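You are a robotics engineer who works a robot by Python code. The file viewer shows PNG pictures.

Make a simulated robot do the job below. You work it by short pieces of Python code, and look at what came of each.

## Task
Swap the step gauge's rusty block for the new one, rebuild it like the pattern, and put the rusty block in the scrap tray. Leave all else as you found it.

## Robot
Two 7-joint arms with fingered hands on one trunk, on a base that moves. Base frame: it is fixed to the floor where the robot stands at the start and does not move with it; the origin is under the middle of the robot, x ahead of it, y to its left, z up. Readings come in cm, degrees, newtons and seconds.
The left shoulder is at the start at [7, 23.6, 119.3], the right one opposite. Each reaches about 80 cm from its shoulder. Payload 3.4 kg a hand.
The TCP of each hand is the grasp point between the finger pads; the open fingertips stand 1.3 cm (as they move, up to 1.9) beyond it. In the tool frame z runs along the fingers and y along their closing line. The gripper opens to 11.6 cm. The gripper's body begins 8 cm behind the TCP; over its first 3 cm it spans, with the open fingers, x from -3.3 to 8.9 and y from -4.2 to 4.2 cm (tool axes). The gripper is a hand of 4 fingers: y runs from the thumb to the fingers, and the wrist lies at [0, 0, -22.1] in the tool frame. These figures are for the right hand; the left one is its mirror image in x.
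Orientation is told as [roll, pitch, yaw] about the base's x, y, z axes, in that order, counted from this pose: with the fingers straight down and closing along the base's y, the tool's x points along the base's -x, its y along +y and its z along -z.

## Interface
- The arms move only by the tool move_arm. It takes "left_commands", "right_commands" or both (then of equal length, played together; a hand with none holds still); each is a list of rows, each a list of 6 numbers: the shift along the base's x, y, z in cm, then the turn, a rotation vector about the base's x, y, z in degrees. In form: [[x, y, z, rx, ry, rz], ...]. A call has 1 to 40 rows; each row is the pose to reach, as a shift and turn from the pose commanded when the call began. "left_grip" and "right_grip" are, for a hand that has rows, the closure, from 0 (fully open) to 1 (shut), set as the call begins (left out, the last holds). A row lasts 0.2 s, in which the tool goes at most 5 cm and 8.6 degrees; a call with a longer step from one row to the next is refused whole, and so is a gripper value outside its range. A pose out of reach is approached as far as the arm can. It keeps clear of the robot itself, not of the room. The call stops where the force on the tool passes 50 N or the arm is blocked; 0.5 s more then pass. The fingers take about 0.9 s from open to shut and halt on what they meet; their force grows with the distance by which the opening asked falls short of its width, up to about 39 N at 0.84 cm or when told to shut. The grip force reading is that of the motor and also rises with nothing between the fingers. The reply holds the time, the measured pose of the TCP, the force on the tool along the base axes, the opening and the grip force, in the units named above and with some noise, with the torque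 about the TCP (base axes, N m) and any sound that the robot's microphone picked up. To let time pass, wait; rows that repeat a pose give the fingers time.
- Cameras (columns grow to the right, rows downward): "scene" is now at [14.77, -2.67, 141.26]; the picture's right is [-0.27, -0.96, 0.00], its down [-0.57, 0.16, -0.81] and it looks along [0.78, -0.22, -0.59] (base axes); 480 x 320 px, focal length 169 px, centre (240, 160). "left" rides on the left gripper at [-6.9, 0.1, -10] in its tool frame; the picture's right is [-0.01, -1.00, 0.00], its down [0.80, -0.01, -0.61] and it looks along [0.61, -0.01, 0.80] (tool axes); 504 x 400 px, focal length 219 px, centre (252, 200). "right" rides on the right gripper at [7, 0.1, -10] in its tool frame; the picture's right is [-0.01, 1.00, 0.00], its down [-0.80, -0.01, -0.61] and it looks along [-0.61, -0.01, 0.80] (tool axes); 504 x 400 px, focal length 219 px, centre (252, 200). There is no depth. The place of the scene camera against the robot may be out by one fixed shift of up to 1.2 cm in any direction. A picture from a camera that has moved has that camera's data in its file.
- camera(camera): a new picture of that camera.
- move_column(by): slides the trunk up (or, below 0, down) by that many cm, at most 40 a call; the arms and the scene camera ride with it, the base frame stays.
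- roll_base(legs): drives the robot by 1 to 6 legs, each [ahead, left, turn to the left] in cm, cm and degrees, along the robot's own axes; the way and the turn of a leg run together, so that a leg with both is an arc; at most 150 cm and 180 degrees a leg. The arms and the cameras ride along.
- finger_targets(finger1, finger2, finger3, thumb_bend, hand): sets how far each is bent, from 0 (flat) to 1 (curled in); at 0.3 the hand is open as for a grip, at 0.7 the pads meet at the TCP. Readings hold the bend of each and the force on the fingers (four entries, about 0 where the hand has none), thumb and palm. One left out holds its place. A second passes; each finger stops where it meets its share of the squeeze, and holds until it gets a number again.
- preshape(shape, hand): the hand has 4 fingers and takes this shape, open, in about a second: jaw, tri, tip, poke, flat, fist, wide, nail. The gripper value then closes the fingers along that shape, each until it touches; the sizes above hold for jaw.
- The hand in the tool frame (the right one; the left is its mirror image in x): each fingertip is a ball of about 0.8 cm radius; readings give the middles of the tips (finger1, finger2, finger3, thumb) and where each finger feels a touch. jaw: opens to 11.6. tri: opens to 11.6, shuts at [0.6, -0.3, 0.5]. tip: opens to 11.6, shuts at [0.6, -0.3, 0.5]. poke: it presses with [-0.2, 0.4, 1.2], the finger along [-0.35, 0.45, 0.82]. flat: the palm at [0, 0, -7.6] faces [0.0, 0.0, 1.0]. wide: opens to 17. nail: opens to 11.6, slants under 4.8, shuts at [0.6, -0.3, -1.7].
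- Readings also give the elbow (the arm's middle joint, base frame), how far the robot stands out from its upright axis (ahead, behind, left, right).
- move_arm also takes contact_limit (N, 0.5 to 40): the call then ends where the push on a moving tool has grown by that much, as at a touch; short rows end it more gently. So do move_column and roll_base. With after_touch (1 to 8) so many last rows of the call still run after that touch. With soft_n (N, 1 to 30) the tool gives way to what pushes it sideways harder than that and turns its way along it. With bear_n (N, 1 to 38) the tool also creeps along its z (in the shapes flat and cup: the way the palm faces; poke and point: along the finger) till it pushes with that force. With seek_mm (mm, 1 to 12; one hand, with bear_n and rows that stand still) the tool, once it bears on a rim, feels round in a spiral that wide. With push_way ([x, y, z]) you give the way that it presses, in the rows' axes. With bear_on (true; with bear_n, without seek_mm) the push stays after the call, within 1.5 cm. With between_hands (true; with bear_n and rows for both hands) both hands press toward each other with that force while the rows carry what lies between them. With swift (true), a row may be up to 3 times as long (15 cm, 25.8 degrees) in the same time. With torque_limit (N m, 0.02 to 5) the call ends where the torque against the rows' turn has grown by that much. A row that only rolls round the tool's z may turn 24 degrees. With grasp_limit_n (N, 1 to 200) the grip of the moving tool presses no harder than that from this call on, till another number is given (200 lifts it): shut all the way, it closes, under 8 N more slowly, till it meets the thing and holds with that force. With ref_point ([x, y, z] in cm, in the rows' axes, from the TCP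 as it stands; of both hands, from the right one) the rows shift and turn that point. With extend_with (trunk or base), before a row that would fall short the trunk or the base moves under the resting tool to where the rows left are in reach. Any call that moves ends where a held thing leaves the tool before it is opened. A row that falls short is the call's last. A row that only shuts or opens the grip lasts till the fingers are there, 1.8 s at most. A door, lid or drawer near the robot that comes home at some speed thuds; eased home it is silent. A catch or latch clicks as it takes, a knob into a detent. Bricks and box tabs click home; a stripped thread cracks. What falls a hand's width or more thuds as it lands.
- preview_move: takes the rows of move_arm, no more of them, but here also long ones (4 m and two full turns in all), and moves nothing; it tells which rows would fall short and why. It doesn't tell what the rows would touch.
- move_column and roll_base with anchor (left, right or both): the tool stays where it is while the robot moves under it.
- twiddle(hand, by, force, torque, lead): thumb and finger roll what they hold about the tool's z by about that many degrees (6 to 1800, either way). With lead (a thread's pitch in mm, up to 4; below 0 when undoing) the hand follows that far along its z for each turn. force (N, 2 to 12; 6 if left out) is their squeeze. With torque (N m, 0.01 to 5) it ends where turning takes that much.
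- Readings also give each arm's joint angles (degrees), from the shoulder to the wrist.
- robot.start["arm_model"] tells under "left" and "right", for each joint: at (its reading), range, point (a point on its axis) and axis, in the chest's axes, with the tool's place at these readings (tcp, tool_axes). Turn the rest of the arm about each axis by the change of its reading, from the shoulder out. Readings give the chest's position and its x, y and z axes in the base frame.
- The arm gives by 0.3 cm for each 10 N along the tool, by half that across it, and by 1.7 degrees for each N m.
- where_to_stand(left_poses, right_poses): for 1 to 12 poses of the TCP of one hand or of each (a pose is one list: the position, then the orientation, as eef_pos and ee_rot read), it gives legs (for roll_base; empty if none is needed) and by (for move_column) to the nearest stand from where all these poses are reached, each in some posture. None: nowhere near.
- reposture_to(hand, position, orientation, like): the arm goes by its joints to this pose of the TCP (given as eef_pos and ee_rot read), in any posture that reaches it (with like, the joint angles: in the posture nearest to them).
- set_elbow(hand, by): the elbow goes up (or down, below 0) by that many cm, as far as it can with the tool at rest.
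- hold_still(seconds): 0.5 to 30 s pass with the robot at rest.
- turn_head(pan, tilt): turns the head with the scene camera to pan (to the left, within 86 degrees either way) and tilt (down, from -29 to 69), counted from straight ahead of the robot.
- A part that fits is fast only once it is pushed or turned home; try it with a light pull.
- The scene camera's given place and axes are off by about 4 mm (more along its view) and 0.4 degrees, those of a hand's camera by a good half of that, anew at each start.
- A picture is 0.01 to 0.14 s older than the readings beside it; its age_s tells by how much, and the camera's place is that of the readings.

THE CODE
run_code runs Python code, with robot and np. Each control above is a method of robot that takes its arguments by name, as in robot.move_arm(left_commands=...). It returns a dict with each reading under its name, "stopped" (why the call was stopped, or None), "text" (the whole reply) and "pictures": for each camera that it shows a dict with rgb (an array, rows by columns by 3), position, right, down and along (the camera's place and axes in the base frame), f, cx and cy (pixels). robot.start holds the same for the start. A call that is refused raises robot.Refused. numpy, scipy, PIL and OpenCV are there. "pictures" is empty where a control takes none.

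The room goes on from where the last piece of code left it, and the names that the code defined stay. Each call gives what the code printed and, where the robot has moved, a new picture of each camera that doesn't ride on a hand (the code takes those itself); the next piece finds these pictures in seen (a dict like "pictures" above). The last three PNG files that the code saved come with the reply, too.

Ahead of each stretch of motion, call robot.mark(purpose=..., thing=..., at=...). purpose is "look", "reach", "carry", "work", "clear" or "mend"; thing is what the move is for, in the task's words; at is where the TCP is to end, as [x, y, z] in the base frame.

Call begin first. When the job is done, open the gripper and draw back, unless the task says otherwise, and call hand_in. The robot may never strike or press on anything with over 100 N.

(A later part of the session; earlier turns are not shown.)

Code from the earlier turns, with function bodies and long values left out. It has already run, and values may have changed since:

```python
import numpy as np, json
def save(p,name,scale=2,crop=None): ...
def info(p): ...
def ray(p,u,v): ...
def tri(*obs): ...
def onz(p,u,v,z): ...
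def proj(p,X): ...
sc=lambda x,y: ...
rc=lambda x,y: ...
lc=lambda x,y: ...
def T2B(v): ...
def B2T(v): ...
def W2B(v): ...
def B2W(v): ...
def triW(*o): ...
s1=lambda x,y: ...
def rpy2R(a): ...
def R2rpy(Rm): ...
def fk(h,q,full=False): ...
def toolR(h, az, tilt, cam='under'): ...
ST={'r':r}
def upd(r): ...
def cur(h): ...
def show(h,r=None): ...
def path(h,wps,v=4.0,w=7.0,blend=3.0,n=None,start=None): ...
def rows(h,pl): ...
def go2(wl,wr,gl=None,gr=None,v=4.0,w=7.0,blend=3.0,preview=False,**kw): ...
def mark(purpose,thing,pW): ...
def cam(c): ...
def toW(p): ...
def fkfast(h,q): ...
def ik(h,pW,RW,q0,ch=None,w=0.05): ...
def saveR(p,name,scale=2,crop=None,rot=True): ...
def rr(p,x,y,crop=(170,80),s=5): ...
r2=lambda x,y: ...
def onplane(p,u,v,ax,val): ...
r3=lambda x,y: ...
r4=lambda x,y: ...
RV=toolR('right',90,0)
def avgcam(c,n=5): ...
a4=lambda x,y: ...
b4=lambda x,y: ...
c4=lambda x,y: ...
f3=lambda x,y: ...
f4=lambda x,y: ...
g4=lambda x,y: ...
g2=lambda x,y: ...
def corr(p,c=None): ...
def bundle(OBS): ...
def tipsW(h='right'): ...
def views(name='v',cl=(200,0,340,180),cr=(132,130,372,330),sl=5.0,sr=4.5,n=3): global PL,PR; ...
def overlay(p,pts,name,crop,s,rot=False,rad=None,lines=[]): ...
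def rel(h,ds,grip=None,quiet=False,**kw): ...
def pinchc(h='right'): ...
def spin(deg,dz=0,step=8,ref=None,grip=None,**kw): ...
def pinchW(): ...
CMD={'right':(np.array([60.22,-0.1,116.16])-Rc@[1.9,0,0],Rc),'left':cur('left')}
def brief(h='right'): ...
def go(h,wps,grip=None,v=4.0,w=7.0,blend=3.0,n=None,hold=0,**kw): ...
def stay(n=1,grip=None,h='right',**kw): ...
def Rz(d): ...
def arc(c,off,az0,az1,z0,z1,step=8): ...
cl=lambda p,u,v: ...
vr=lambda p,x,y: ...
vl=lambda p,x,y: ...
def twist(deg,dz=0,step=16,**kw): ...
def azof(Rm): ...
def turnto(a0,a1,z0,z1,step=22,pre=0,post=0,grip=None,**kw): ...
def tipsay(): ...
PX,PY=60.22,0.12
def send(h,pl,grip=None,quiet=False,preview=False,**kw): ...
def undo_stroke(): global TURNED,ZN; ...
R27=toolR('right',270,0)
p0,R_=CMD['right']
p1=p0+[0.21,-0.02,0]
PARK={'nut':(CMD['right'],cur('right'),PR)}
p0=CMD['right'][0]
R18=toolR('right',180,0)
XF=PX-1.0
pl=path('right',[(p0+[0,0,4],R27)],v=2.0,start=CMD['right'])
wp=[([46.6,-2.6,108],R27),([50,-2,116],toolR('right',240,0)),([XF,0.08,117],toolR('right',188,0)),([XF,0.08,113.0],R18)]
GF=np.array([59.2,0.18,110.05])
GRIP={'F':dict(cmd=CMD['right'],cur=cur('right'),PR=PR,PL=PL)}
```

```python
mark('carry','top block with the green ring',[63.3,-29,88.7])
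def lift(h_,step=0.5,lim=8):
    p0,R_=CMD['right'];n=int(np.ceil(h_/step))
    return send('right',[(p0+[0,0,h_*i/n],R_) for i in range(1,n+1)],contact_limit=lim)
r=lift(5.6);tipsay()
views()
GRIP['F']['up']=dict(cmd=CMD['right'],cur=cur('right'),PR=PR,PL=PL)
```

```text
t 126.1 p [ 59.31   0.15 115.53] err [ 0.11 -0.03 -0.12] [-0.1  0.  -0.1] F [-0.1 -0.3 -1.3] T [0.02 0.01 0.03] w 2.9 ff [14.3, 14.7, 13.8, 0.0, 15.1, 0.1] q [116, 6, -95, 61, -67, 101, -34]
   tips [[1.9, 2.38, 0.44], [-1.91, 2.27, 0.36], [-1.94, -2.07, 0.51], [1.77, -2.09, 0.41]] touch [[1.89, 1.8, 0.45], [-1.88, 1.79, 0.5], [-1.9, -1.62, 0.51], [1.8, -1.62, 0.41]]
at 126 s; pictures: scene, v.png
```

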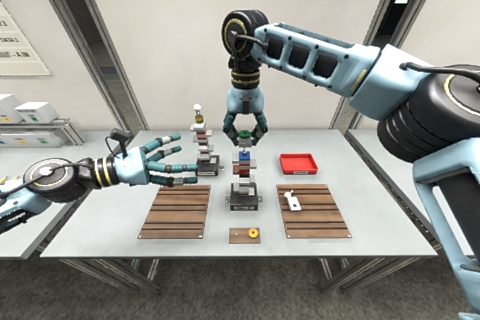

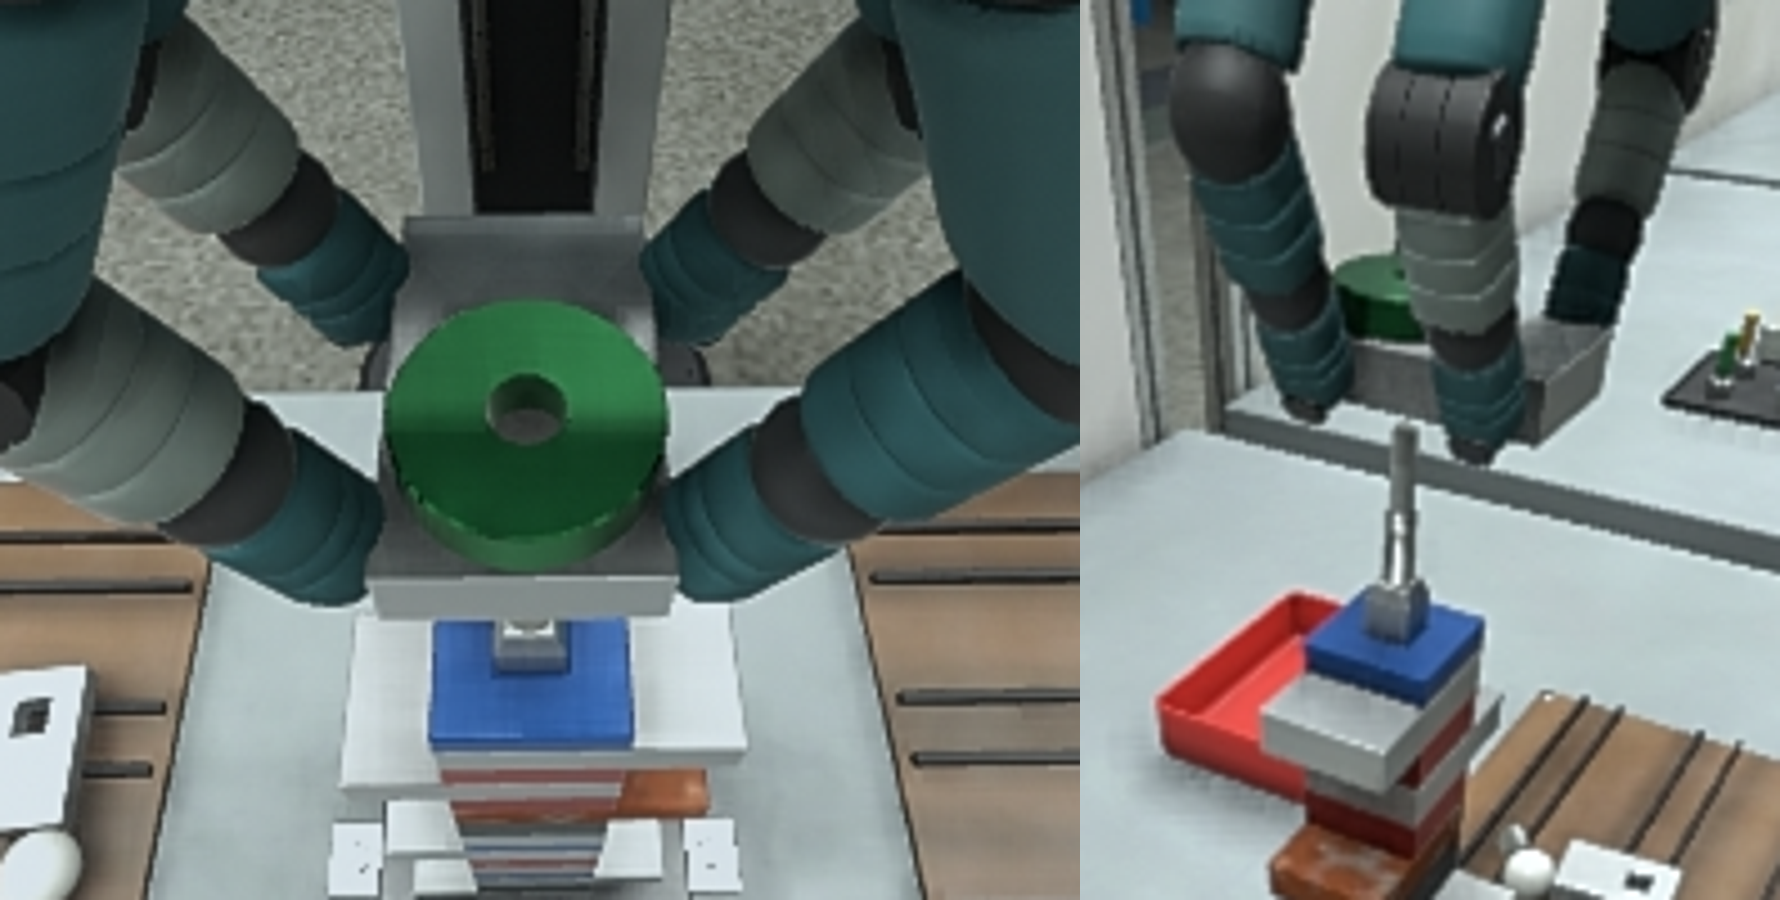

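```python
wp=[([59.4,-3,116.6],R18),([62,-17,111],R18),([63.1,-29,98],R18),([63.1,-29,90.2],R18)]
if go('right',wp,preview=True):
    r=go('right',wp,v=3.5,hold=1);tipsay()
    views(cl=(260,110,390,230),sl=6,cr=(92,130,412,400),sr=3.3)
```

```text
every row is in reach
t 130.5 p [ 63.13 -29.14  90.1 ] err [ 0.03 -0.14 -0.1 ] [-0.1  0.  -0.2] F [ 1.  -0.3 -1.6] T [ 0.01 -0.01 -0.05] w 2.88 ff [14.0, 14.6, 14.0, 0.1, 14.5, 0.1] q [94, 47, -108, 79, -84, 75, -60]
   tips [[1.9, 2.38, 0.44], [-1.91, 2.27, 0.36], [-1.94, -2.07, 0.51], [1.77, -2.09, 0.41]] touch [[1.92, 1.8, 0.44], [-1.94, 1.82, 0.43], [-1.88, -1.6, 0.54], [1.82, -1.54, 0.42]]
at 131 s; pictures: scene, v.png
```

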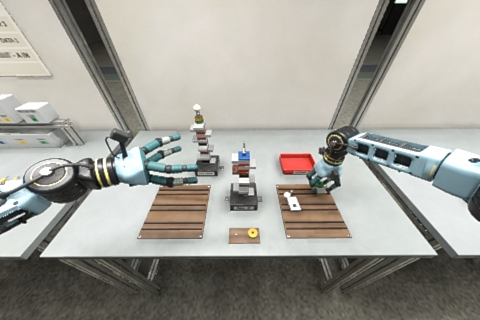

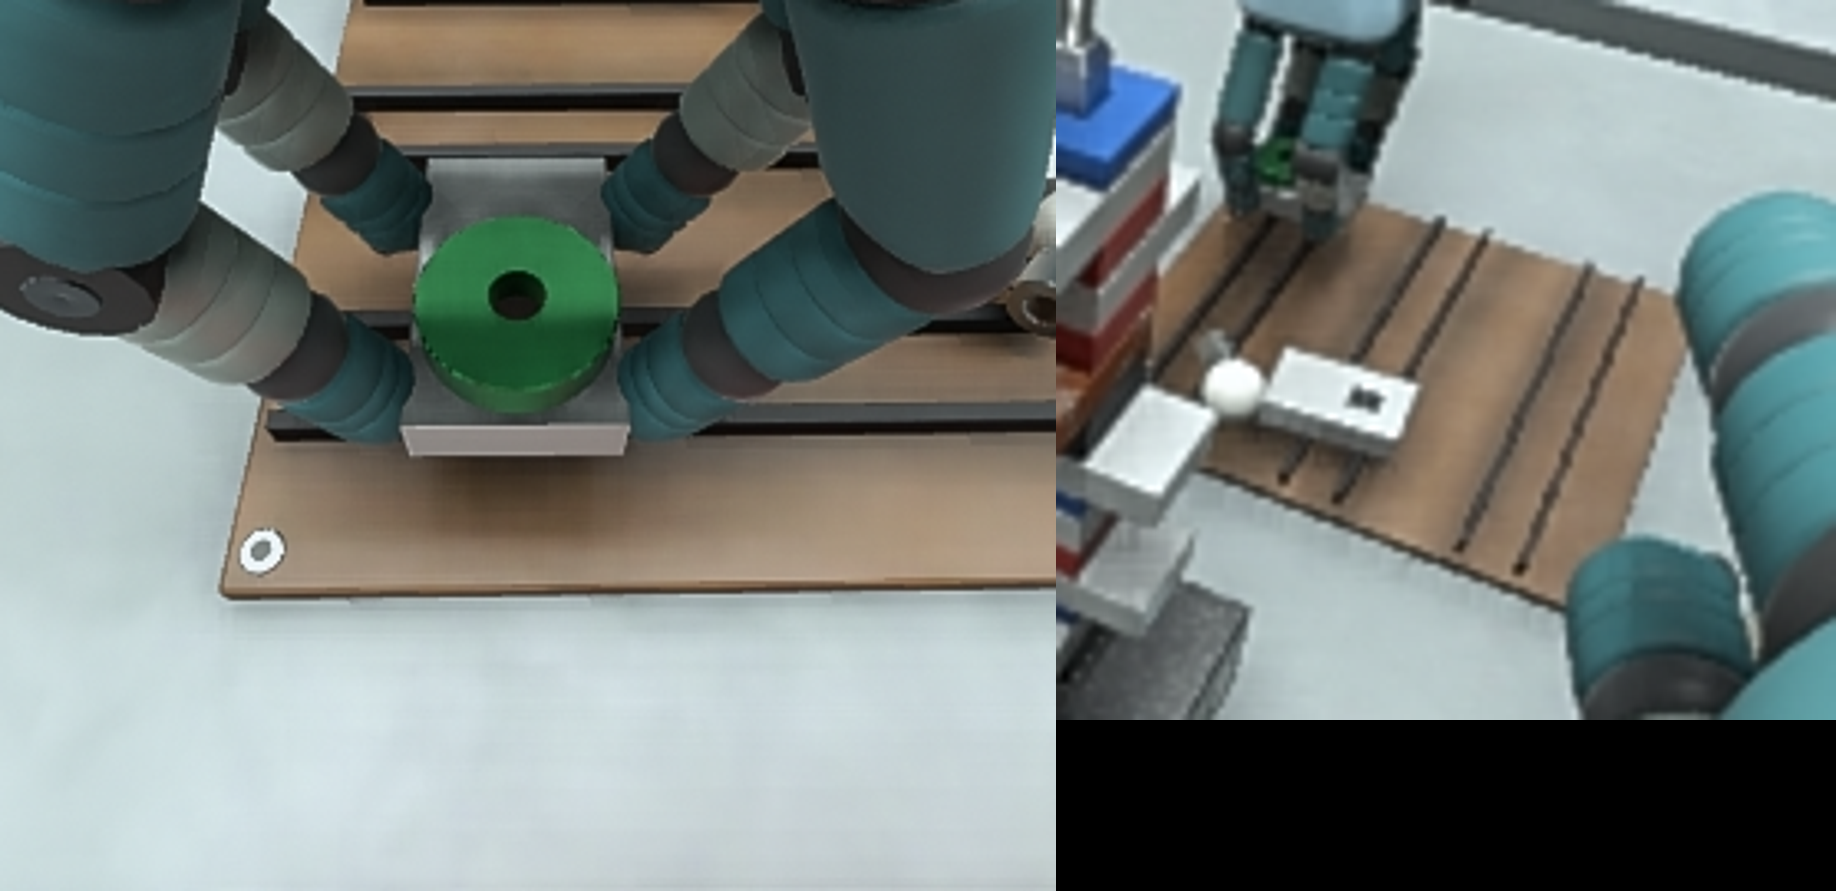

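```python
vq=lambda p,x,y:(corr(p),504-(92+x/3.3),400-(130+y/3.3))
print([onplane(*vq(PR,x,y),2,87.05) for x,y in ((800,412),(980,312),(500,89),(800,143))],[onplane(*vq(PR,x,y),2,90.05) for x,y in ((403,425),(630,424),(430,159),(604,158))])
def lower(dz,step=0.25,lim=3,first=None,shift=(0,0)):
    p0,R_=CMD['right'];p0=p0+[shift[0],shift[1],0];zs=[]
    z=0
    if first: z=first;zs.append(z)
    while z<dz-1e-6: z=min(dz,z+step);zs.append(z)
    return send('right',[(p0-[0,0,z],R_) for z in zs],contact_limit=lim)
r=lower(2.4,first=0.5);tipsay()
```

```text
[array([ 64.29, -23.6 ,  87.05]), array([ 62.07, -19.2 ,  87.05]), array([ 54.9 , -29.57,  87.05]), array([ 57.02, -21.85,  87.05])] [array([ 65.7 , -30.8 ,  90.05]), array([ 65.72, -27.4 ,  90.05]), array([ 60.29, -30.78,  90.05]), array([ 60.3 , -27.38,  90.05])]
t 132.4 p [ 63.09 -29.13  88.64] err [-0.01 -0.13  0.  ] [ 0.   0.  -0.1] F [ 0.3 -0.6  0.7] T [ 0.08 -0.    0.02] w 2.88 ff [14.2, 14.7, 14.0, 0.1, 16.0, 0.1] q [92, 47, -109, 78, -85, 74, -60]
  >> stopped in row 7 (right hand): the force on the tool changed by as much as was asked; the commanded pose now lies on the row's line, as far along as the tool got []
   tips [[1.9, 2.38, 0.44], [-1.91, 2.27, 0.36], [-1.94, -2.07, 0.51], [1.77, -2.09, 0.41]] touch [[1.85, 1.81, 0.41], [-1.91, 1.85, 0.41], [-1.9, -1.67, 0.53], [1.77, -1.79, 0.5]]
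at 132 s; pictures: scene
```

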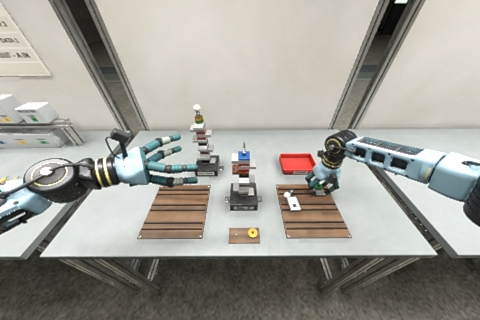

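```python
mark('clear','top block with the green ring',[63.1,-29,95])
r=stay(2,grip=0.58,quiet=True)
PR=avgcam('right',3);PR['h']='right';PARK['F']=(CMD['right'],cur('right'),PR);saveR(PR,'pk.png',4.5,(132,130,372,330))
GL=np.array([60.2,1.15,108.1])
mark('reach','second block with the blue spacer',GL)
p0=CMD['right'][0]
wp=[(p0+[0,0,6],R18),([62,-19,110],toolR('right',150,0)),([60.5,-3,117],toolR('right',100,0)),([60.2,1.15,116.5],RV),([60.2,1.15,111],RV)]
if go('right',wp,preview=True):
    r=go('right',wp,hold=1,blend=2.5)
    views()
```

```text
every row is in reach
t 138.5 p [ 60.19   1.1  111.05] err [-0.01 -0.05  0.05] [-0.2  0.2 -0.3] F [ 1.4 -0.6  0.5] T [-0.03  0.01 -0.02] w 4.93 ff [0.0, 0.0, 0.0, 0.0, 0.1, 0.1] q [115, 4, -102, 60, -64, 94, 55]
at 139 s; pictures: scene, pk.png, v.png
```

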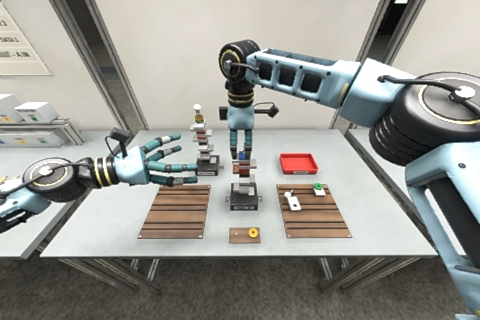

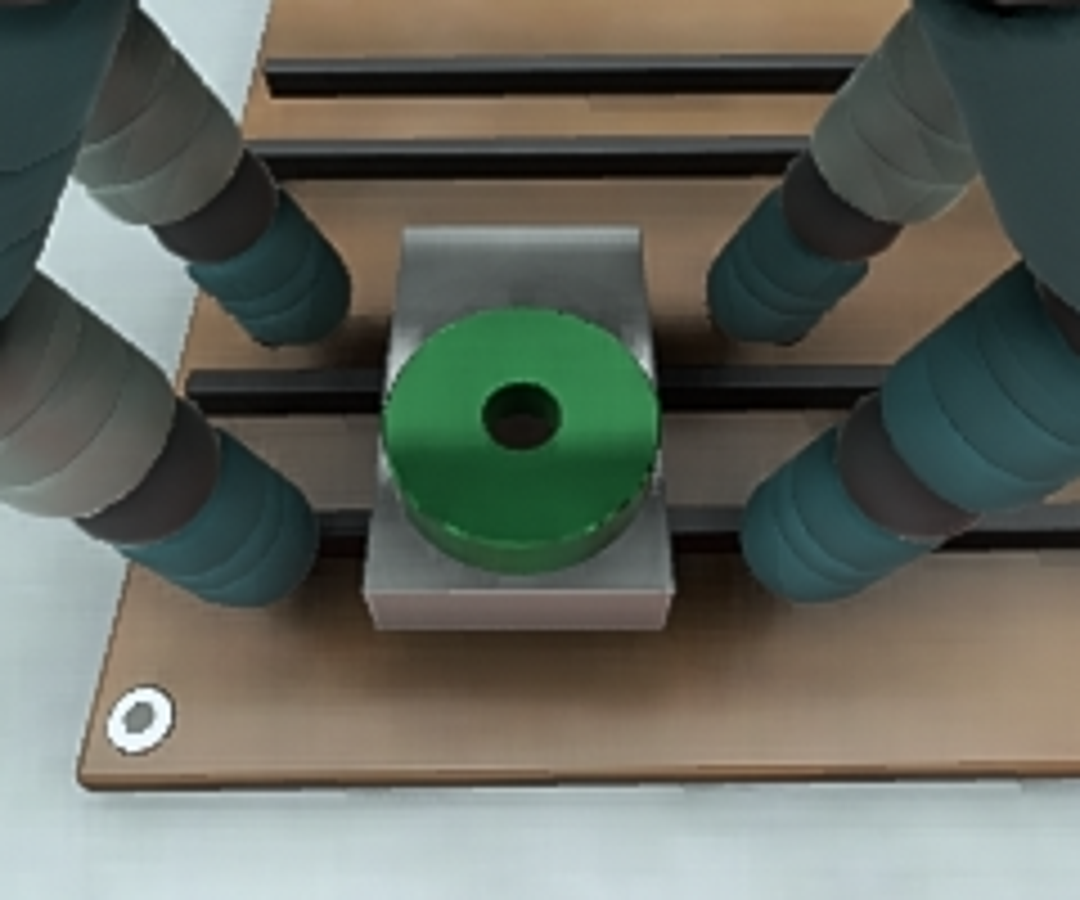

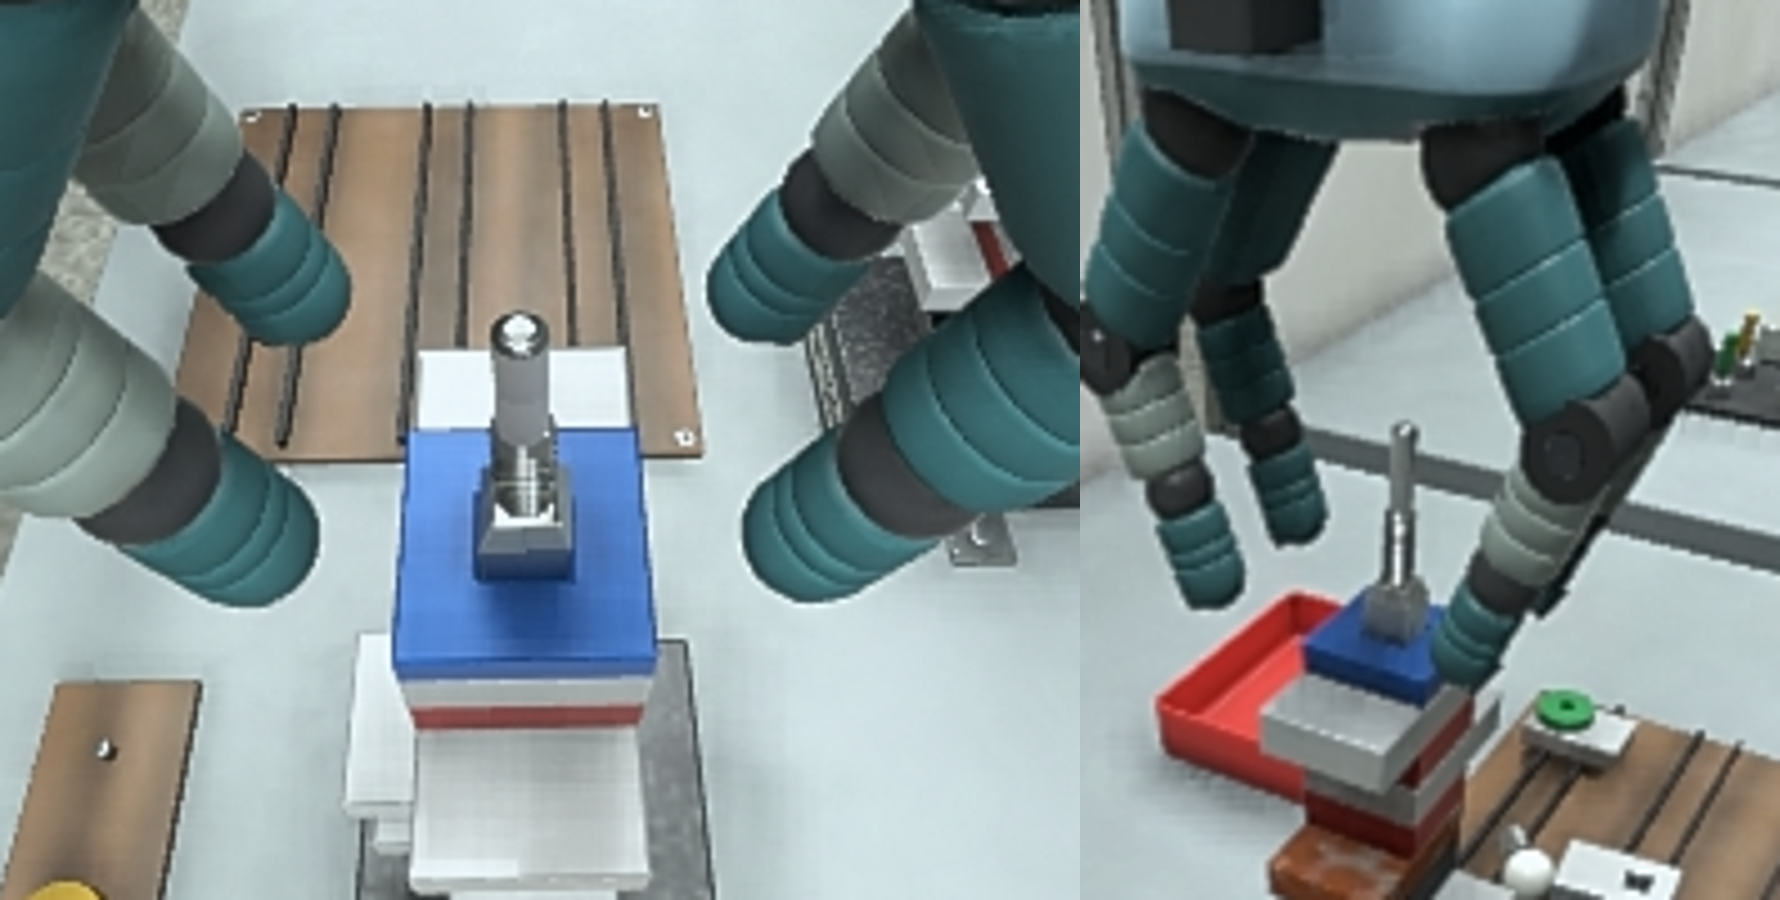

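```python
GL=np.array([60.15,1.15,108.1])
r=go('right',[(GL,RV)],v=1.2,hold=1)
r=stay(5,grip=1,grasp_limit_n=16);tipsay()
views('v0');GRIP['L']=dict(cmd=CMD['right'],cur=cur('right'),PR=PR,PL=PL)
if min(r['right_finger forces'][i] for i in (0,1,2,4))>5:
    mark('carry','second block with the blue spacer',[49.2,-21,88.7])
    r=lift(7.5);tipsay()
    views();GRIP['L']['up']=dict(cmd=CMD['right'],cur=cur('right'),PR=PR,PL=PL)
```

```text
t 140.0 p [ 60.24   0.93 108.14] err [ 0.09 -0.22  0.04] [-0.3  0.2 -0.3] F [-0.2  0.7 -0.7] T [ 0.02 -0.    0.  ] w 4.93 ff [0.0, 0.1, 0.0, 0.0, 0.1, 0.0] q [112, 5, -103, 64, -65, 90, 57]
t 141.7 p [ 60.25   0.95 108.11] err [ 0.1  -0.2   0.01] [-0.2  0.2 -0.3] F [0.  0.1 0. ] T [ 0.02 -0.02  0.03] w 2.93 ff [13.9, 14.0, 13.5, 0.0, 14.4, 0.1] q [112, 5, -103, 64, -65, 90, 57]
   tips [[1.92, 2.25, 0.38], [-1.91, 2.27, 0.42], [-1.89, -2.18, 0.53], [1.86, -2.09, 0.33]] touch [[1.95, 1.82, 0.34], [-1.91, 1.76, 0.44], [-1.85, -1.55, 0.54], [1.86, -1.63, 0.35]]
t 145.2 p [ 60.06   1.05 115.63] err [-0.09 -0.1   0.03] [-0.2  0.2 -0.3] F [ 0.1 -0.2 -1.6] T [-0.    0.04  0.  ] w 2.93 ff [14.0, 14.1, 13.7, 0.1, 14.4, 0.0] q [118, 1, -100, 54, -62, 100, 53]
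   tips [[1.92, 2.25, 0.38], [-1.91, 2.27, 0.42], [-1.89, -2.18, 0.53], [1.86, -2.09, 0.33]] touch [[1.89, 1.77, 0.41], [-1.94, 1.77, 0.4], [-1.95, -1.55, 0.5], [1.75, -1.58, 0.37]]
at 145 s; pictures: scene, v0.png, v.png
```

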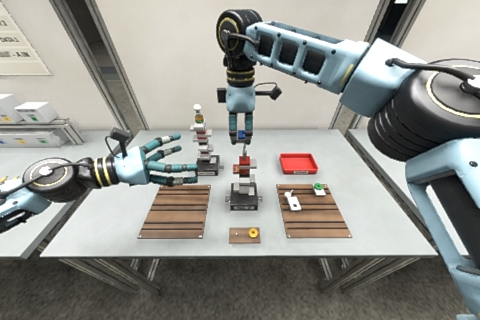

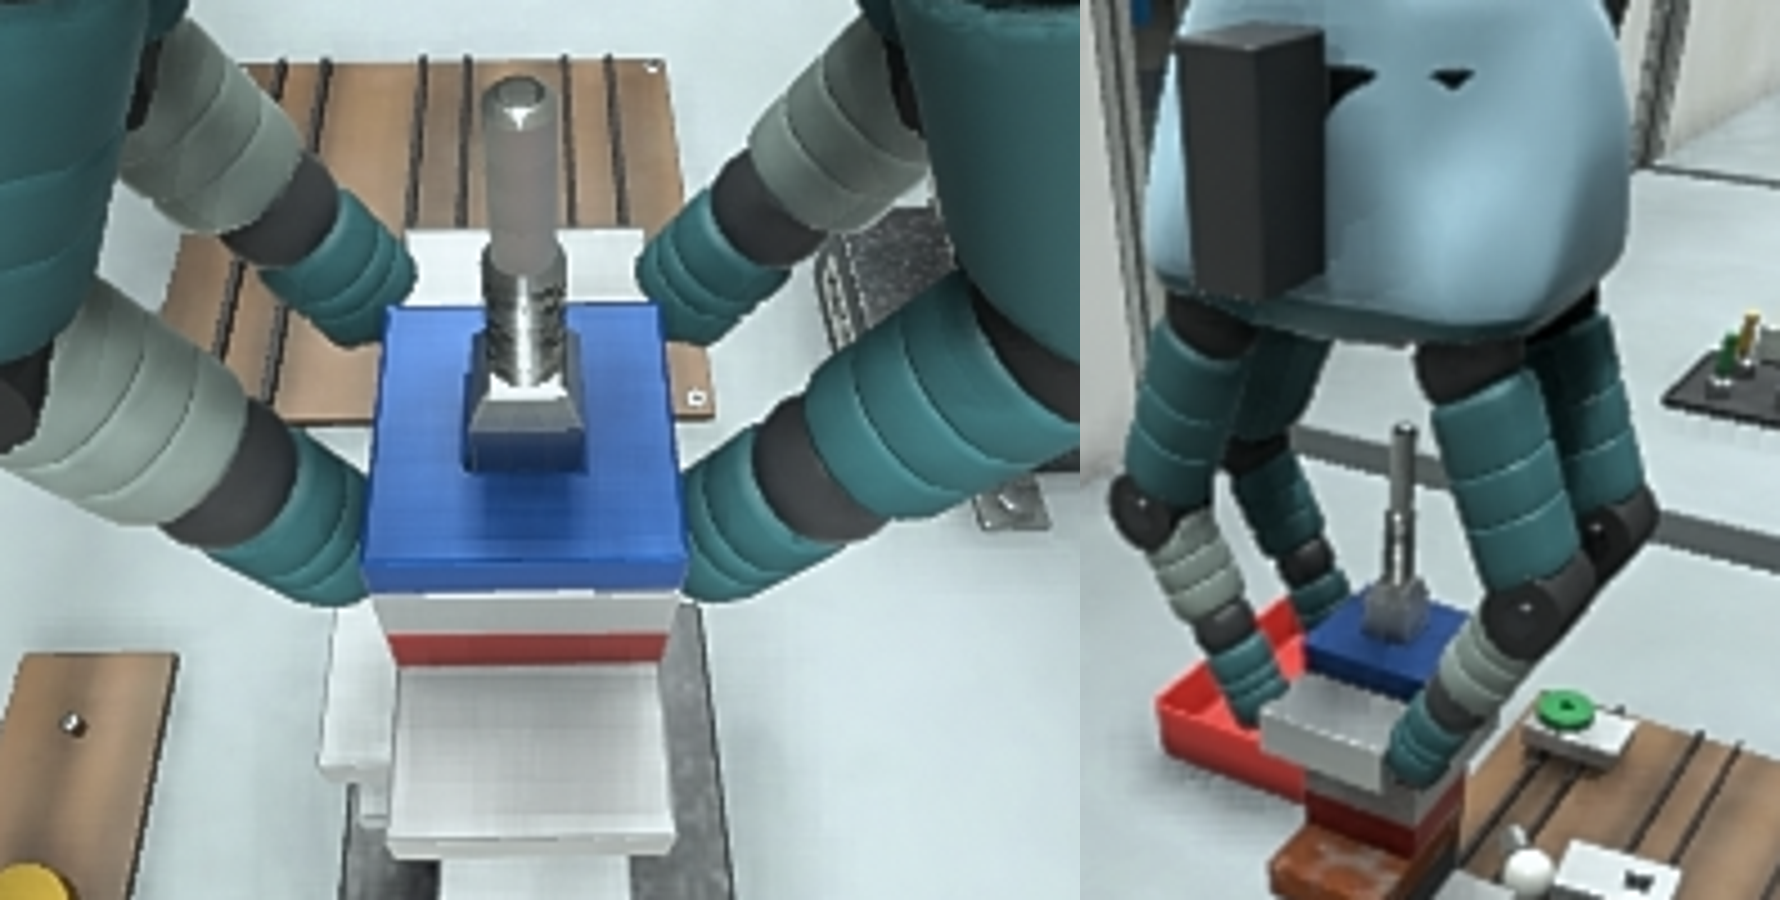

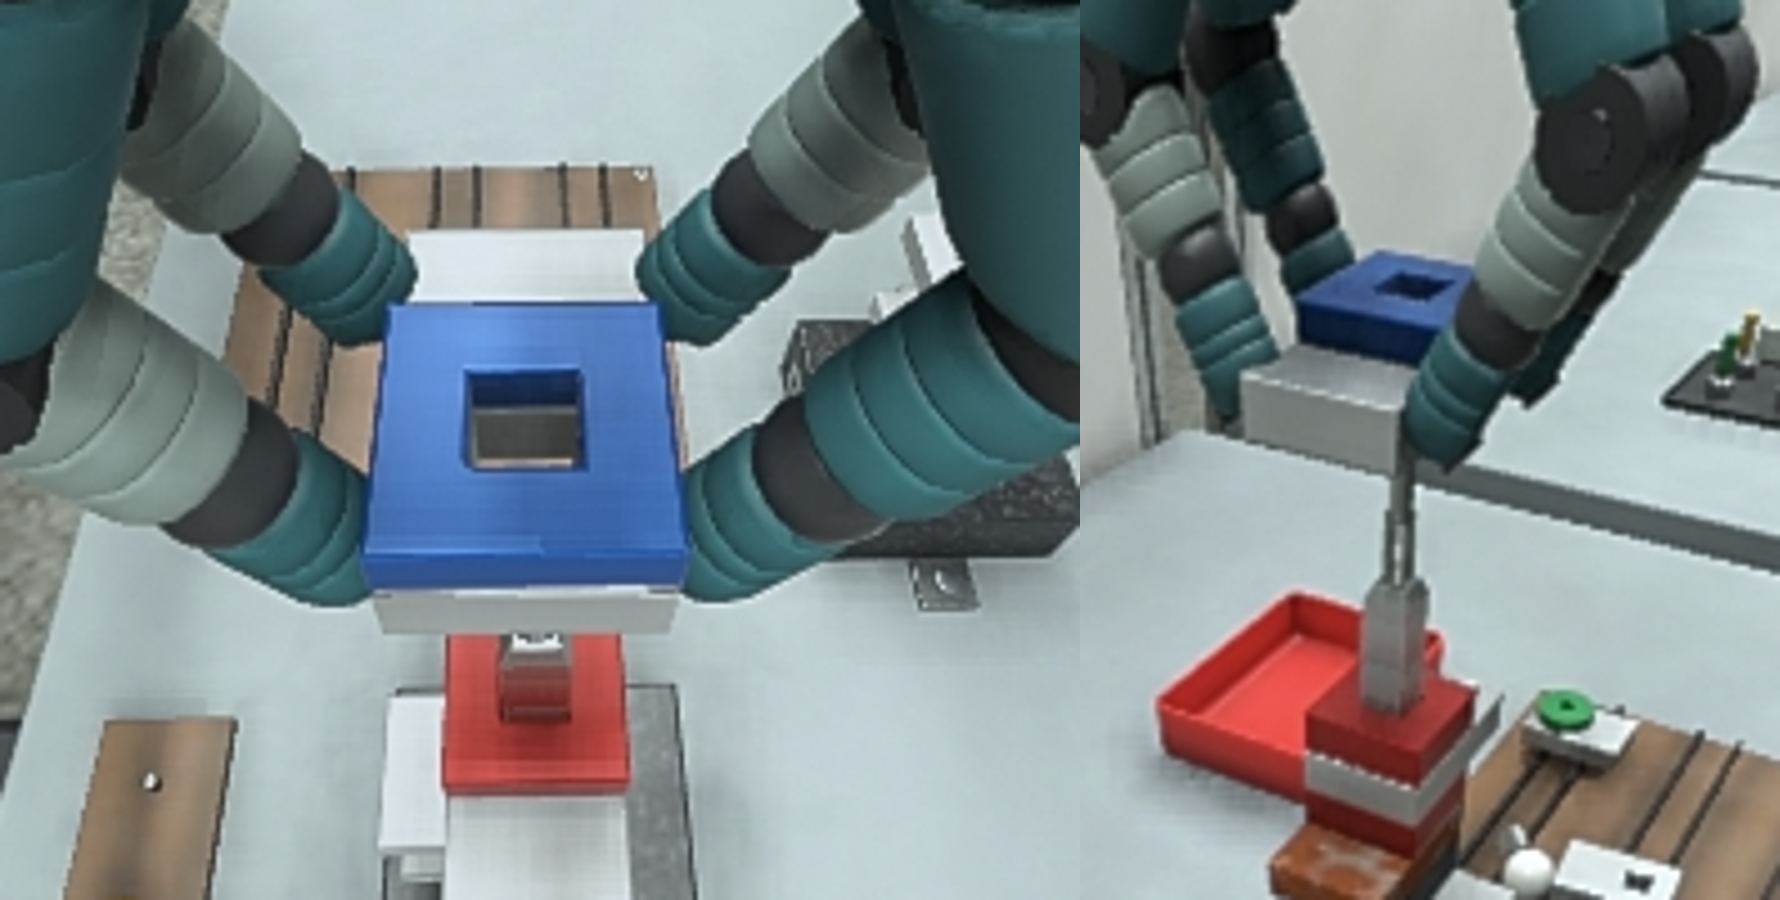

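```python
wp=[([59.5,-2,116.6],RV),([54,-14,111],RV),([49.2,-22.5,98],RV),([49.2,-22.5,90.0],RV)]
if go('right',wp,preview=True):
    r=go('right',wp,v=3.5,hold=1);tipsay()
    views(cl=(260,110,390,230),sl=6,cr=(92,130,412,400),sr=3.3)
```

```text
every row is in reach
t 148.4 p [ 49.16 -22.8   94.97] err [0. 0. 0.] [0. 0. 0.] F [-0.9 -1.4 -0.3] T [ 0.   -0.03 -0.01] w 0.69 ff [0.0, 0.0, 0.0, 0.1, 0.0, 0.0] q [109, 61, -115, 120, -86, 78, 57]
  >> stopped in row 14 (right hand): the held thing left the tool; the commanded pose is now the measured one ['heard: thud']
   tips [[1.83, 1.0, 0.42], [-1.89, 1.1, 0.37], [-1.93, -0.99, 0.36], [1.78, -1.01, 0.36]] touch None
at 148 s; pictures: scene, v.png
```

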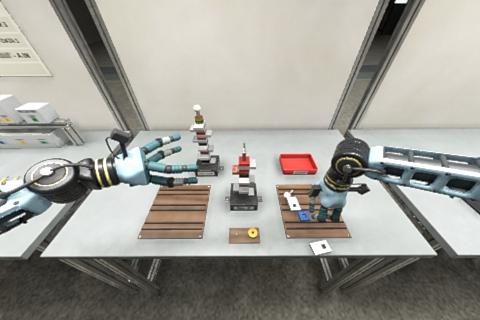

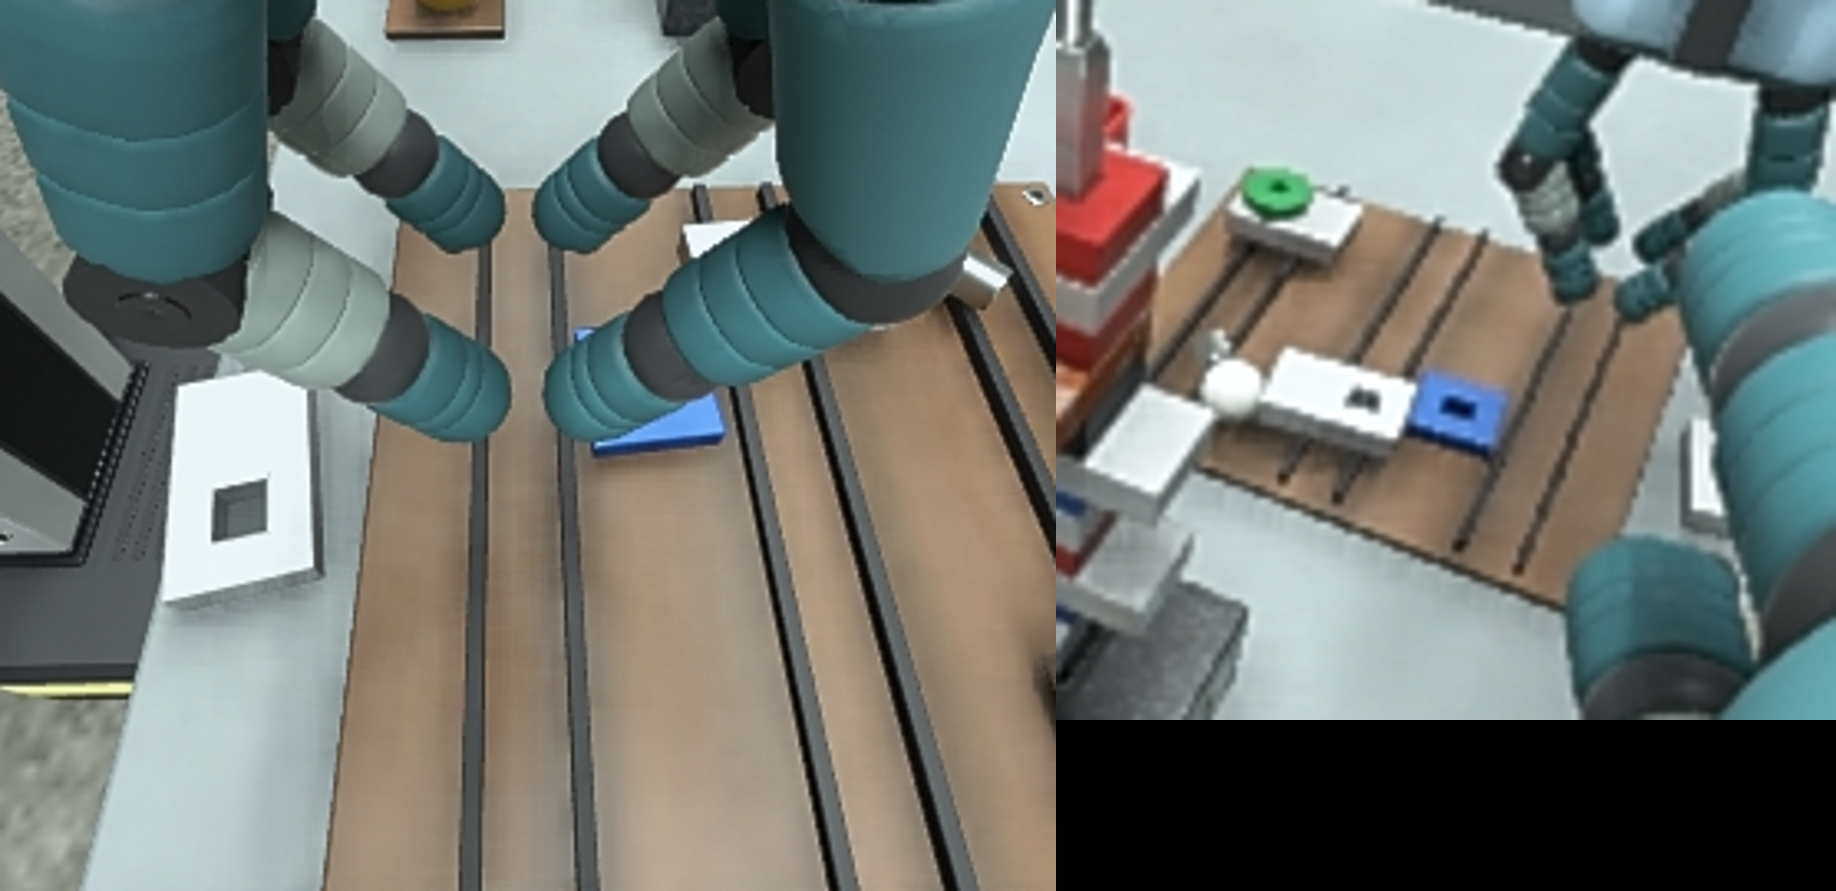

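```python
S6=avgcam('scene',6);S6['h']='right'
saveR(S6,'s.png',11,(265,170,365,265),rot=False)
R6=avgcam('right',5);R6['h']='right';saveR(R6,'r.png',5,(120,170,420,340))
L6=avgcam('left',5);L6['h']='left';saveR(L6,'l.png',14,(275,125,385,215),rot=False)
print([onplane(*vq(PR,x,y),2,87.3) for x,y in ((165,603),(313,569),(304,365),(176,383),(240,511))])
print(ST['r']['text'])
```

```text
[array([ 40.99, -26.2 ,  87.3 ]), array([ 44.23, -25.54,  87.3 ]), array([ 43.12, -20.3 ,  87.3 ]), array([ 39.74, -20.78,  87.3 ]), array([ 42.24, -24.2 ,  87.3 ])]
t: 148.4
left_eef_pos: [70.46, 11.57, 114.05]
left_ee_rot: [1.1, -79.9, -80.5]
left_force: [0.5, 0.2, 0.8]
left_wrist_torque: [0.0, -0.01, -0.01]
left_grip_width: 11.61
left_finger_force: 0.0
left_shape: jaw
left_bend: [0.3, 0.3, 0.3, 0.3]
left_finger forces: [0.0, 0.1, 0.1, 0.0, 0.0, 0.0]
left_fingertips: [[-1.92, 6.72, 0.5], [1.91, 6.62, 0.54], [1.92, -6.6, 0.48], [-1.85, -6.57, 0.42]]
left_joint angles: [115.3, 92.9, -117.8, 133.0, -28.3, 21.5, -156.5]
left_elbow: [48.54, 57.91, 118.93]
right_eef_pos: [54.28, -22.95, 94.97]
right_ee_rot: [0.1, 0.2, 70.1]
right_force: [-1.3, -1.0, -0.3]
right_wrist_torque: [-0.01, -0.03, -0.01]
right_grip_width: 0.69
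right_finger_force: 0.1
right_shape: tip
right_bend: [0.69, 0.68, 0.69, 0.68]
right_finger forces: [0.0, 0.0, 0.0, 0.1, 0.0, 0.0]
right_fingertips: [[1.83, 1.0, 0.42], [-1.89, 1.1, 0.37], [-1.93, -0.99, 0.36], [1.78, -1.01, 0.36]]
right_joint angles: [108.6, 61.3, -114.9, 120.4, -86.5, 78.5, 57.2]
right_elbow: [28.67, -38.79, 123.14]
right joints allow a turn about the tool's z of: [110.0, -230.0]
trunk travel left (down, up): [-70.1, 23.9]
robot x, y, heading: [23.64, 12.65, -19.3]
stands out: [51.9, 26.3, 57.7, 53.4]
chest position: [23.76, 12.47, 119.44]
chest axes: [[0.9431, -0.3326, -0.0014], [0.3326, 0.9431, -0.0004], [0.0014, -0.0001, 1.0]]
head pan, tilt: [0.0, 41.9]
heard: thud
stopped in row 14 (right hand): the held thing left the tool; the commanded pose is now the measured one
at 148 s; pictures: s.png, r.png, l.png
```

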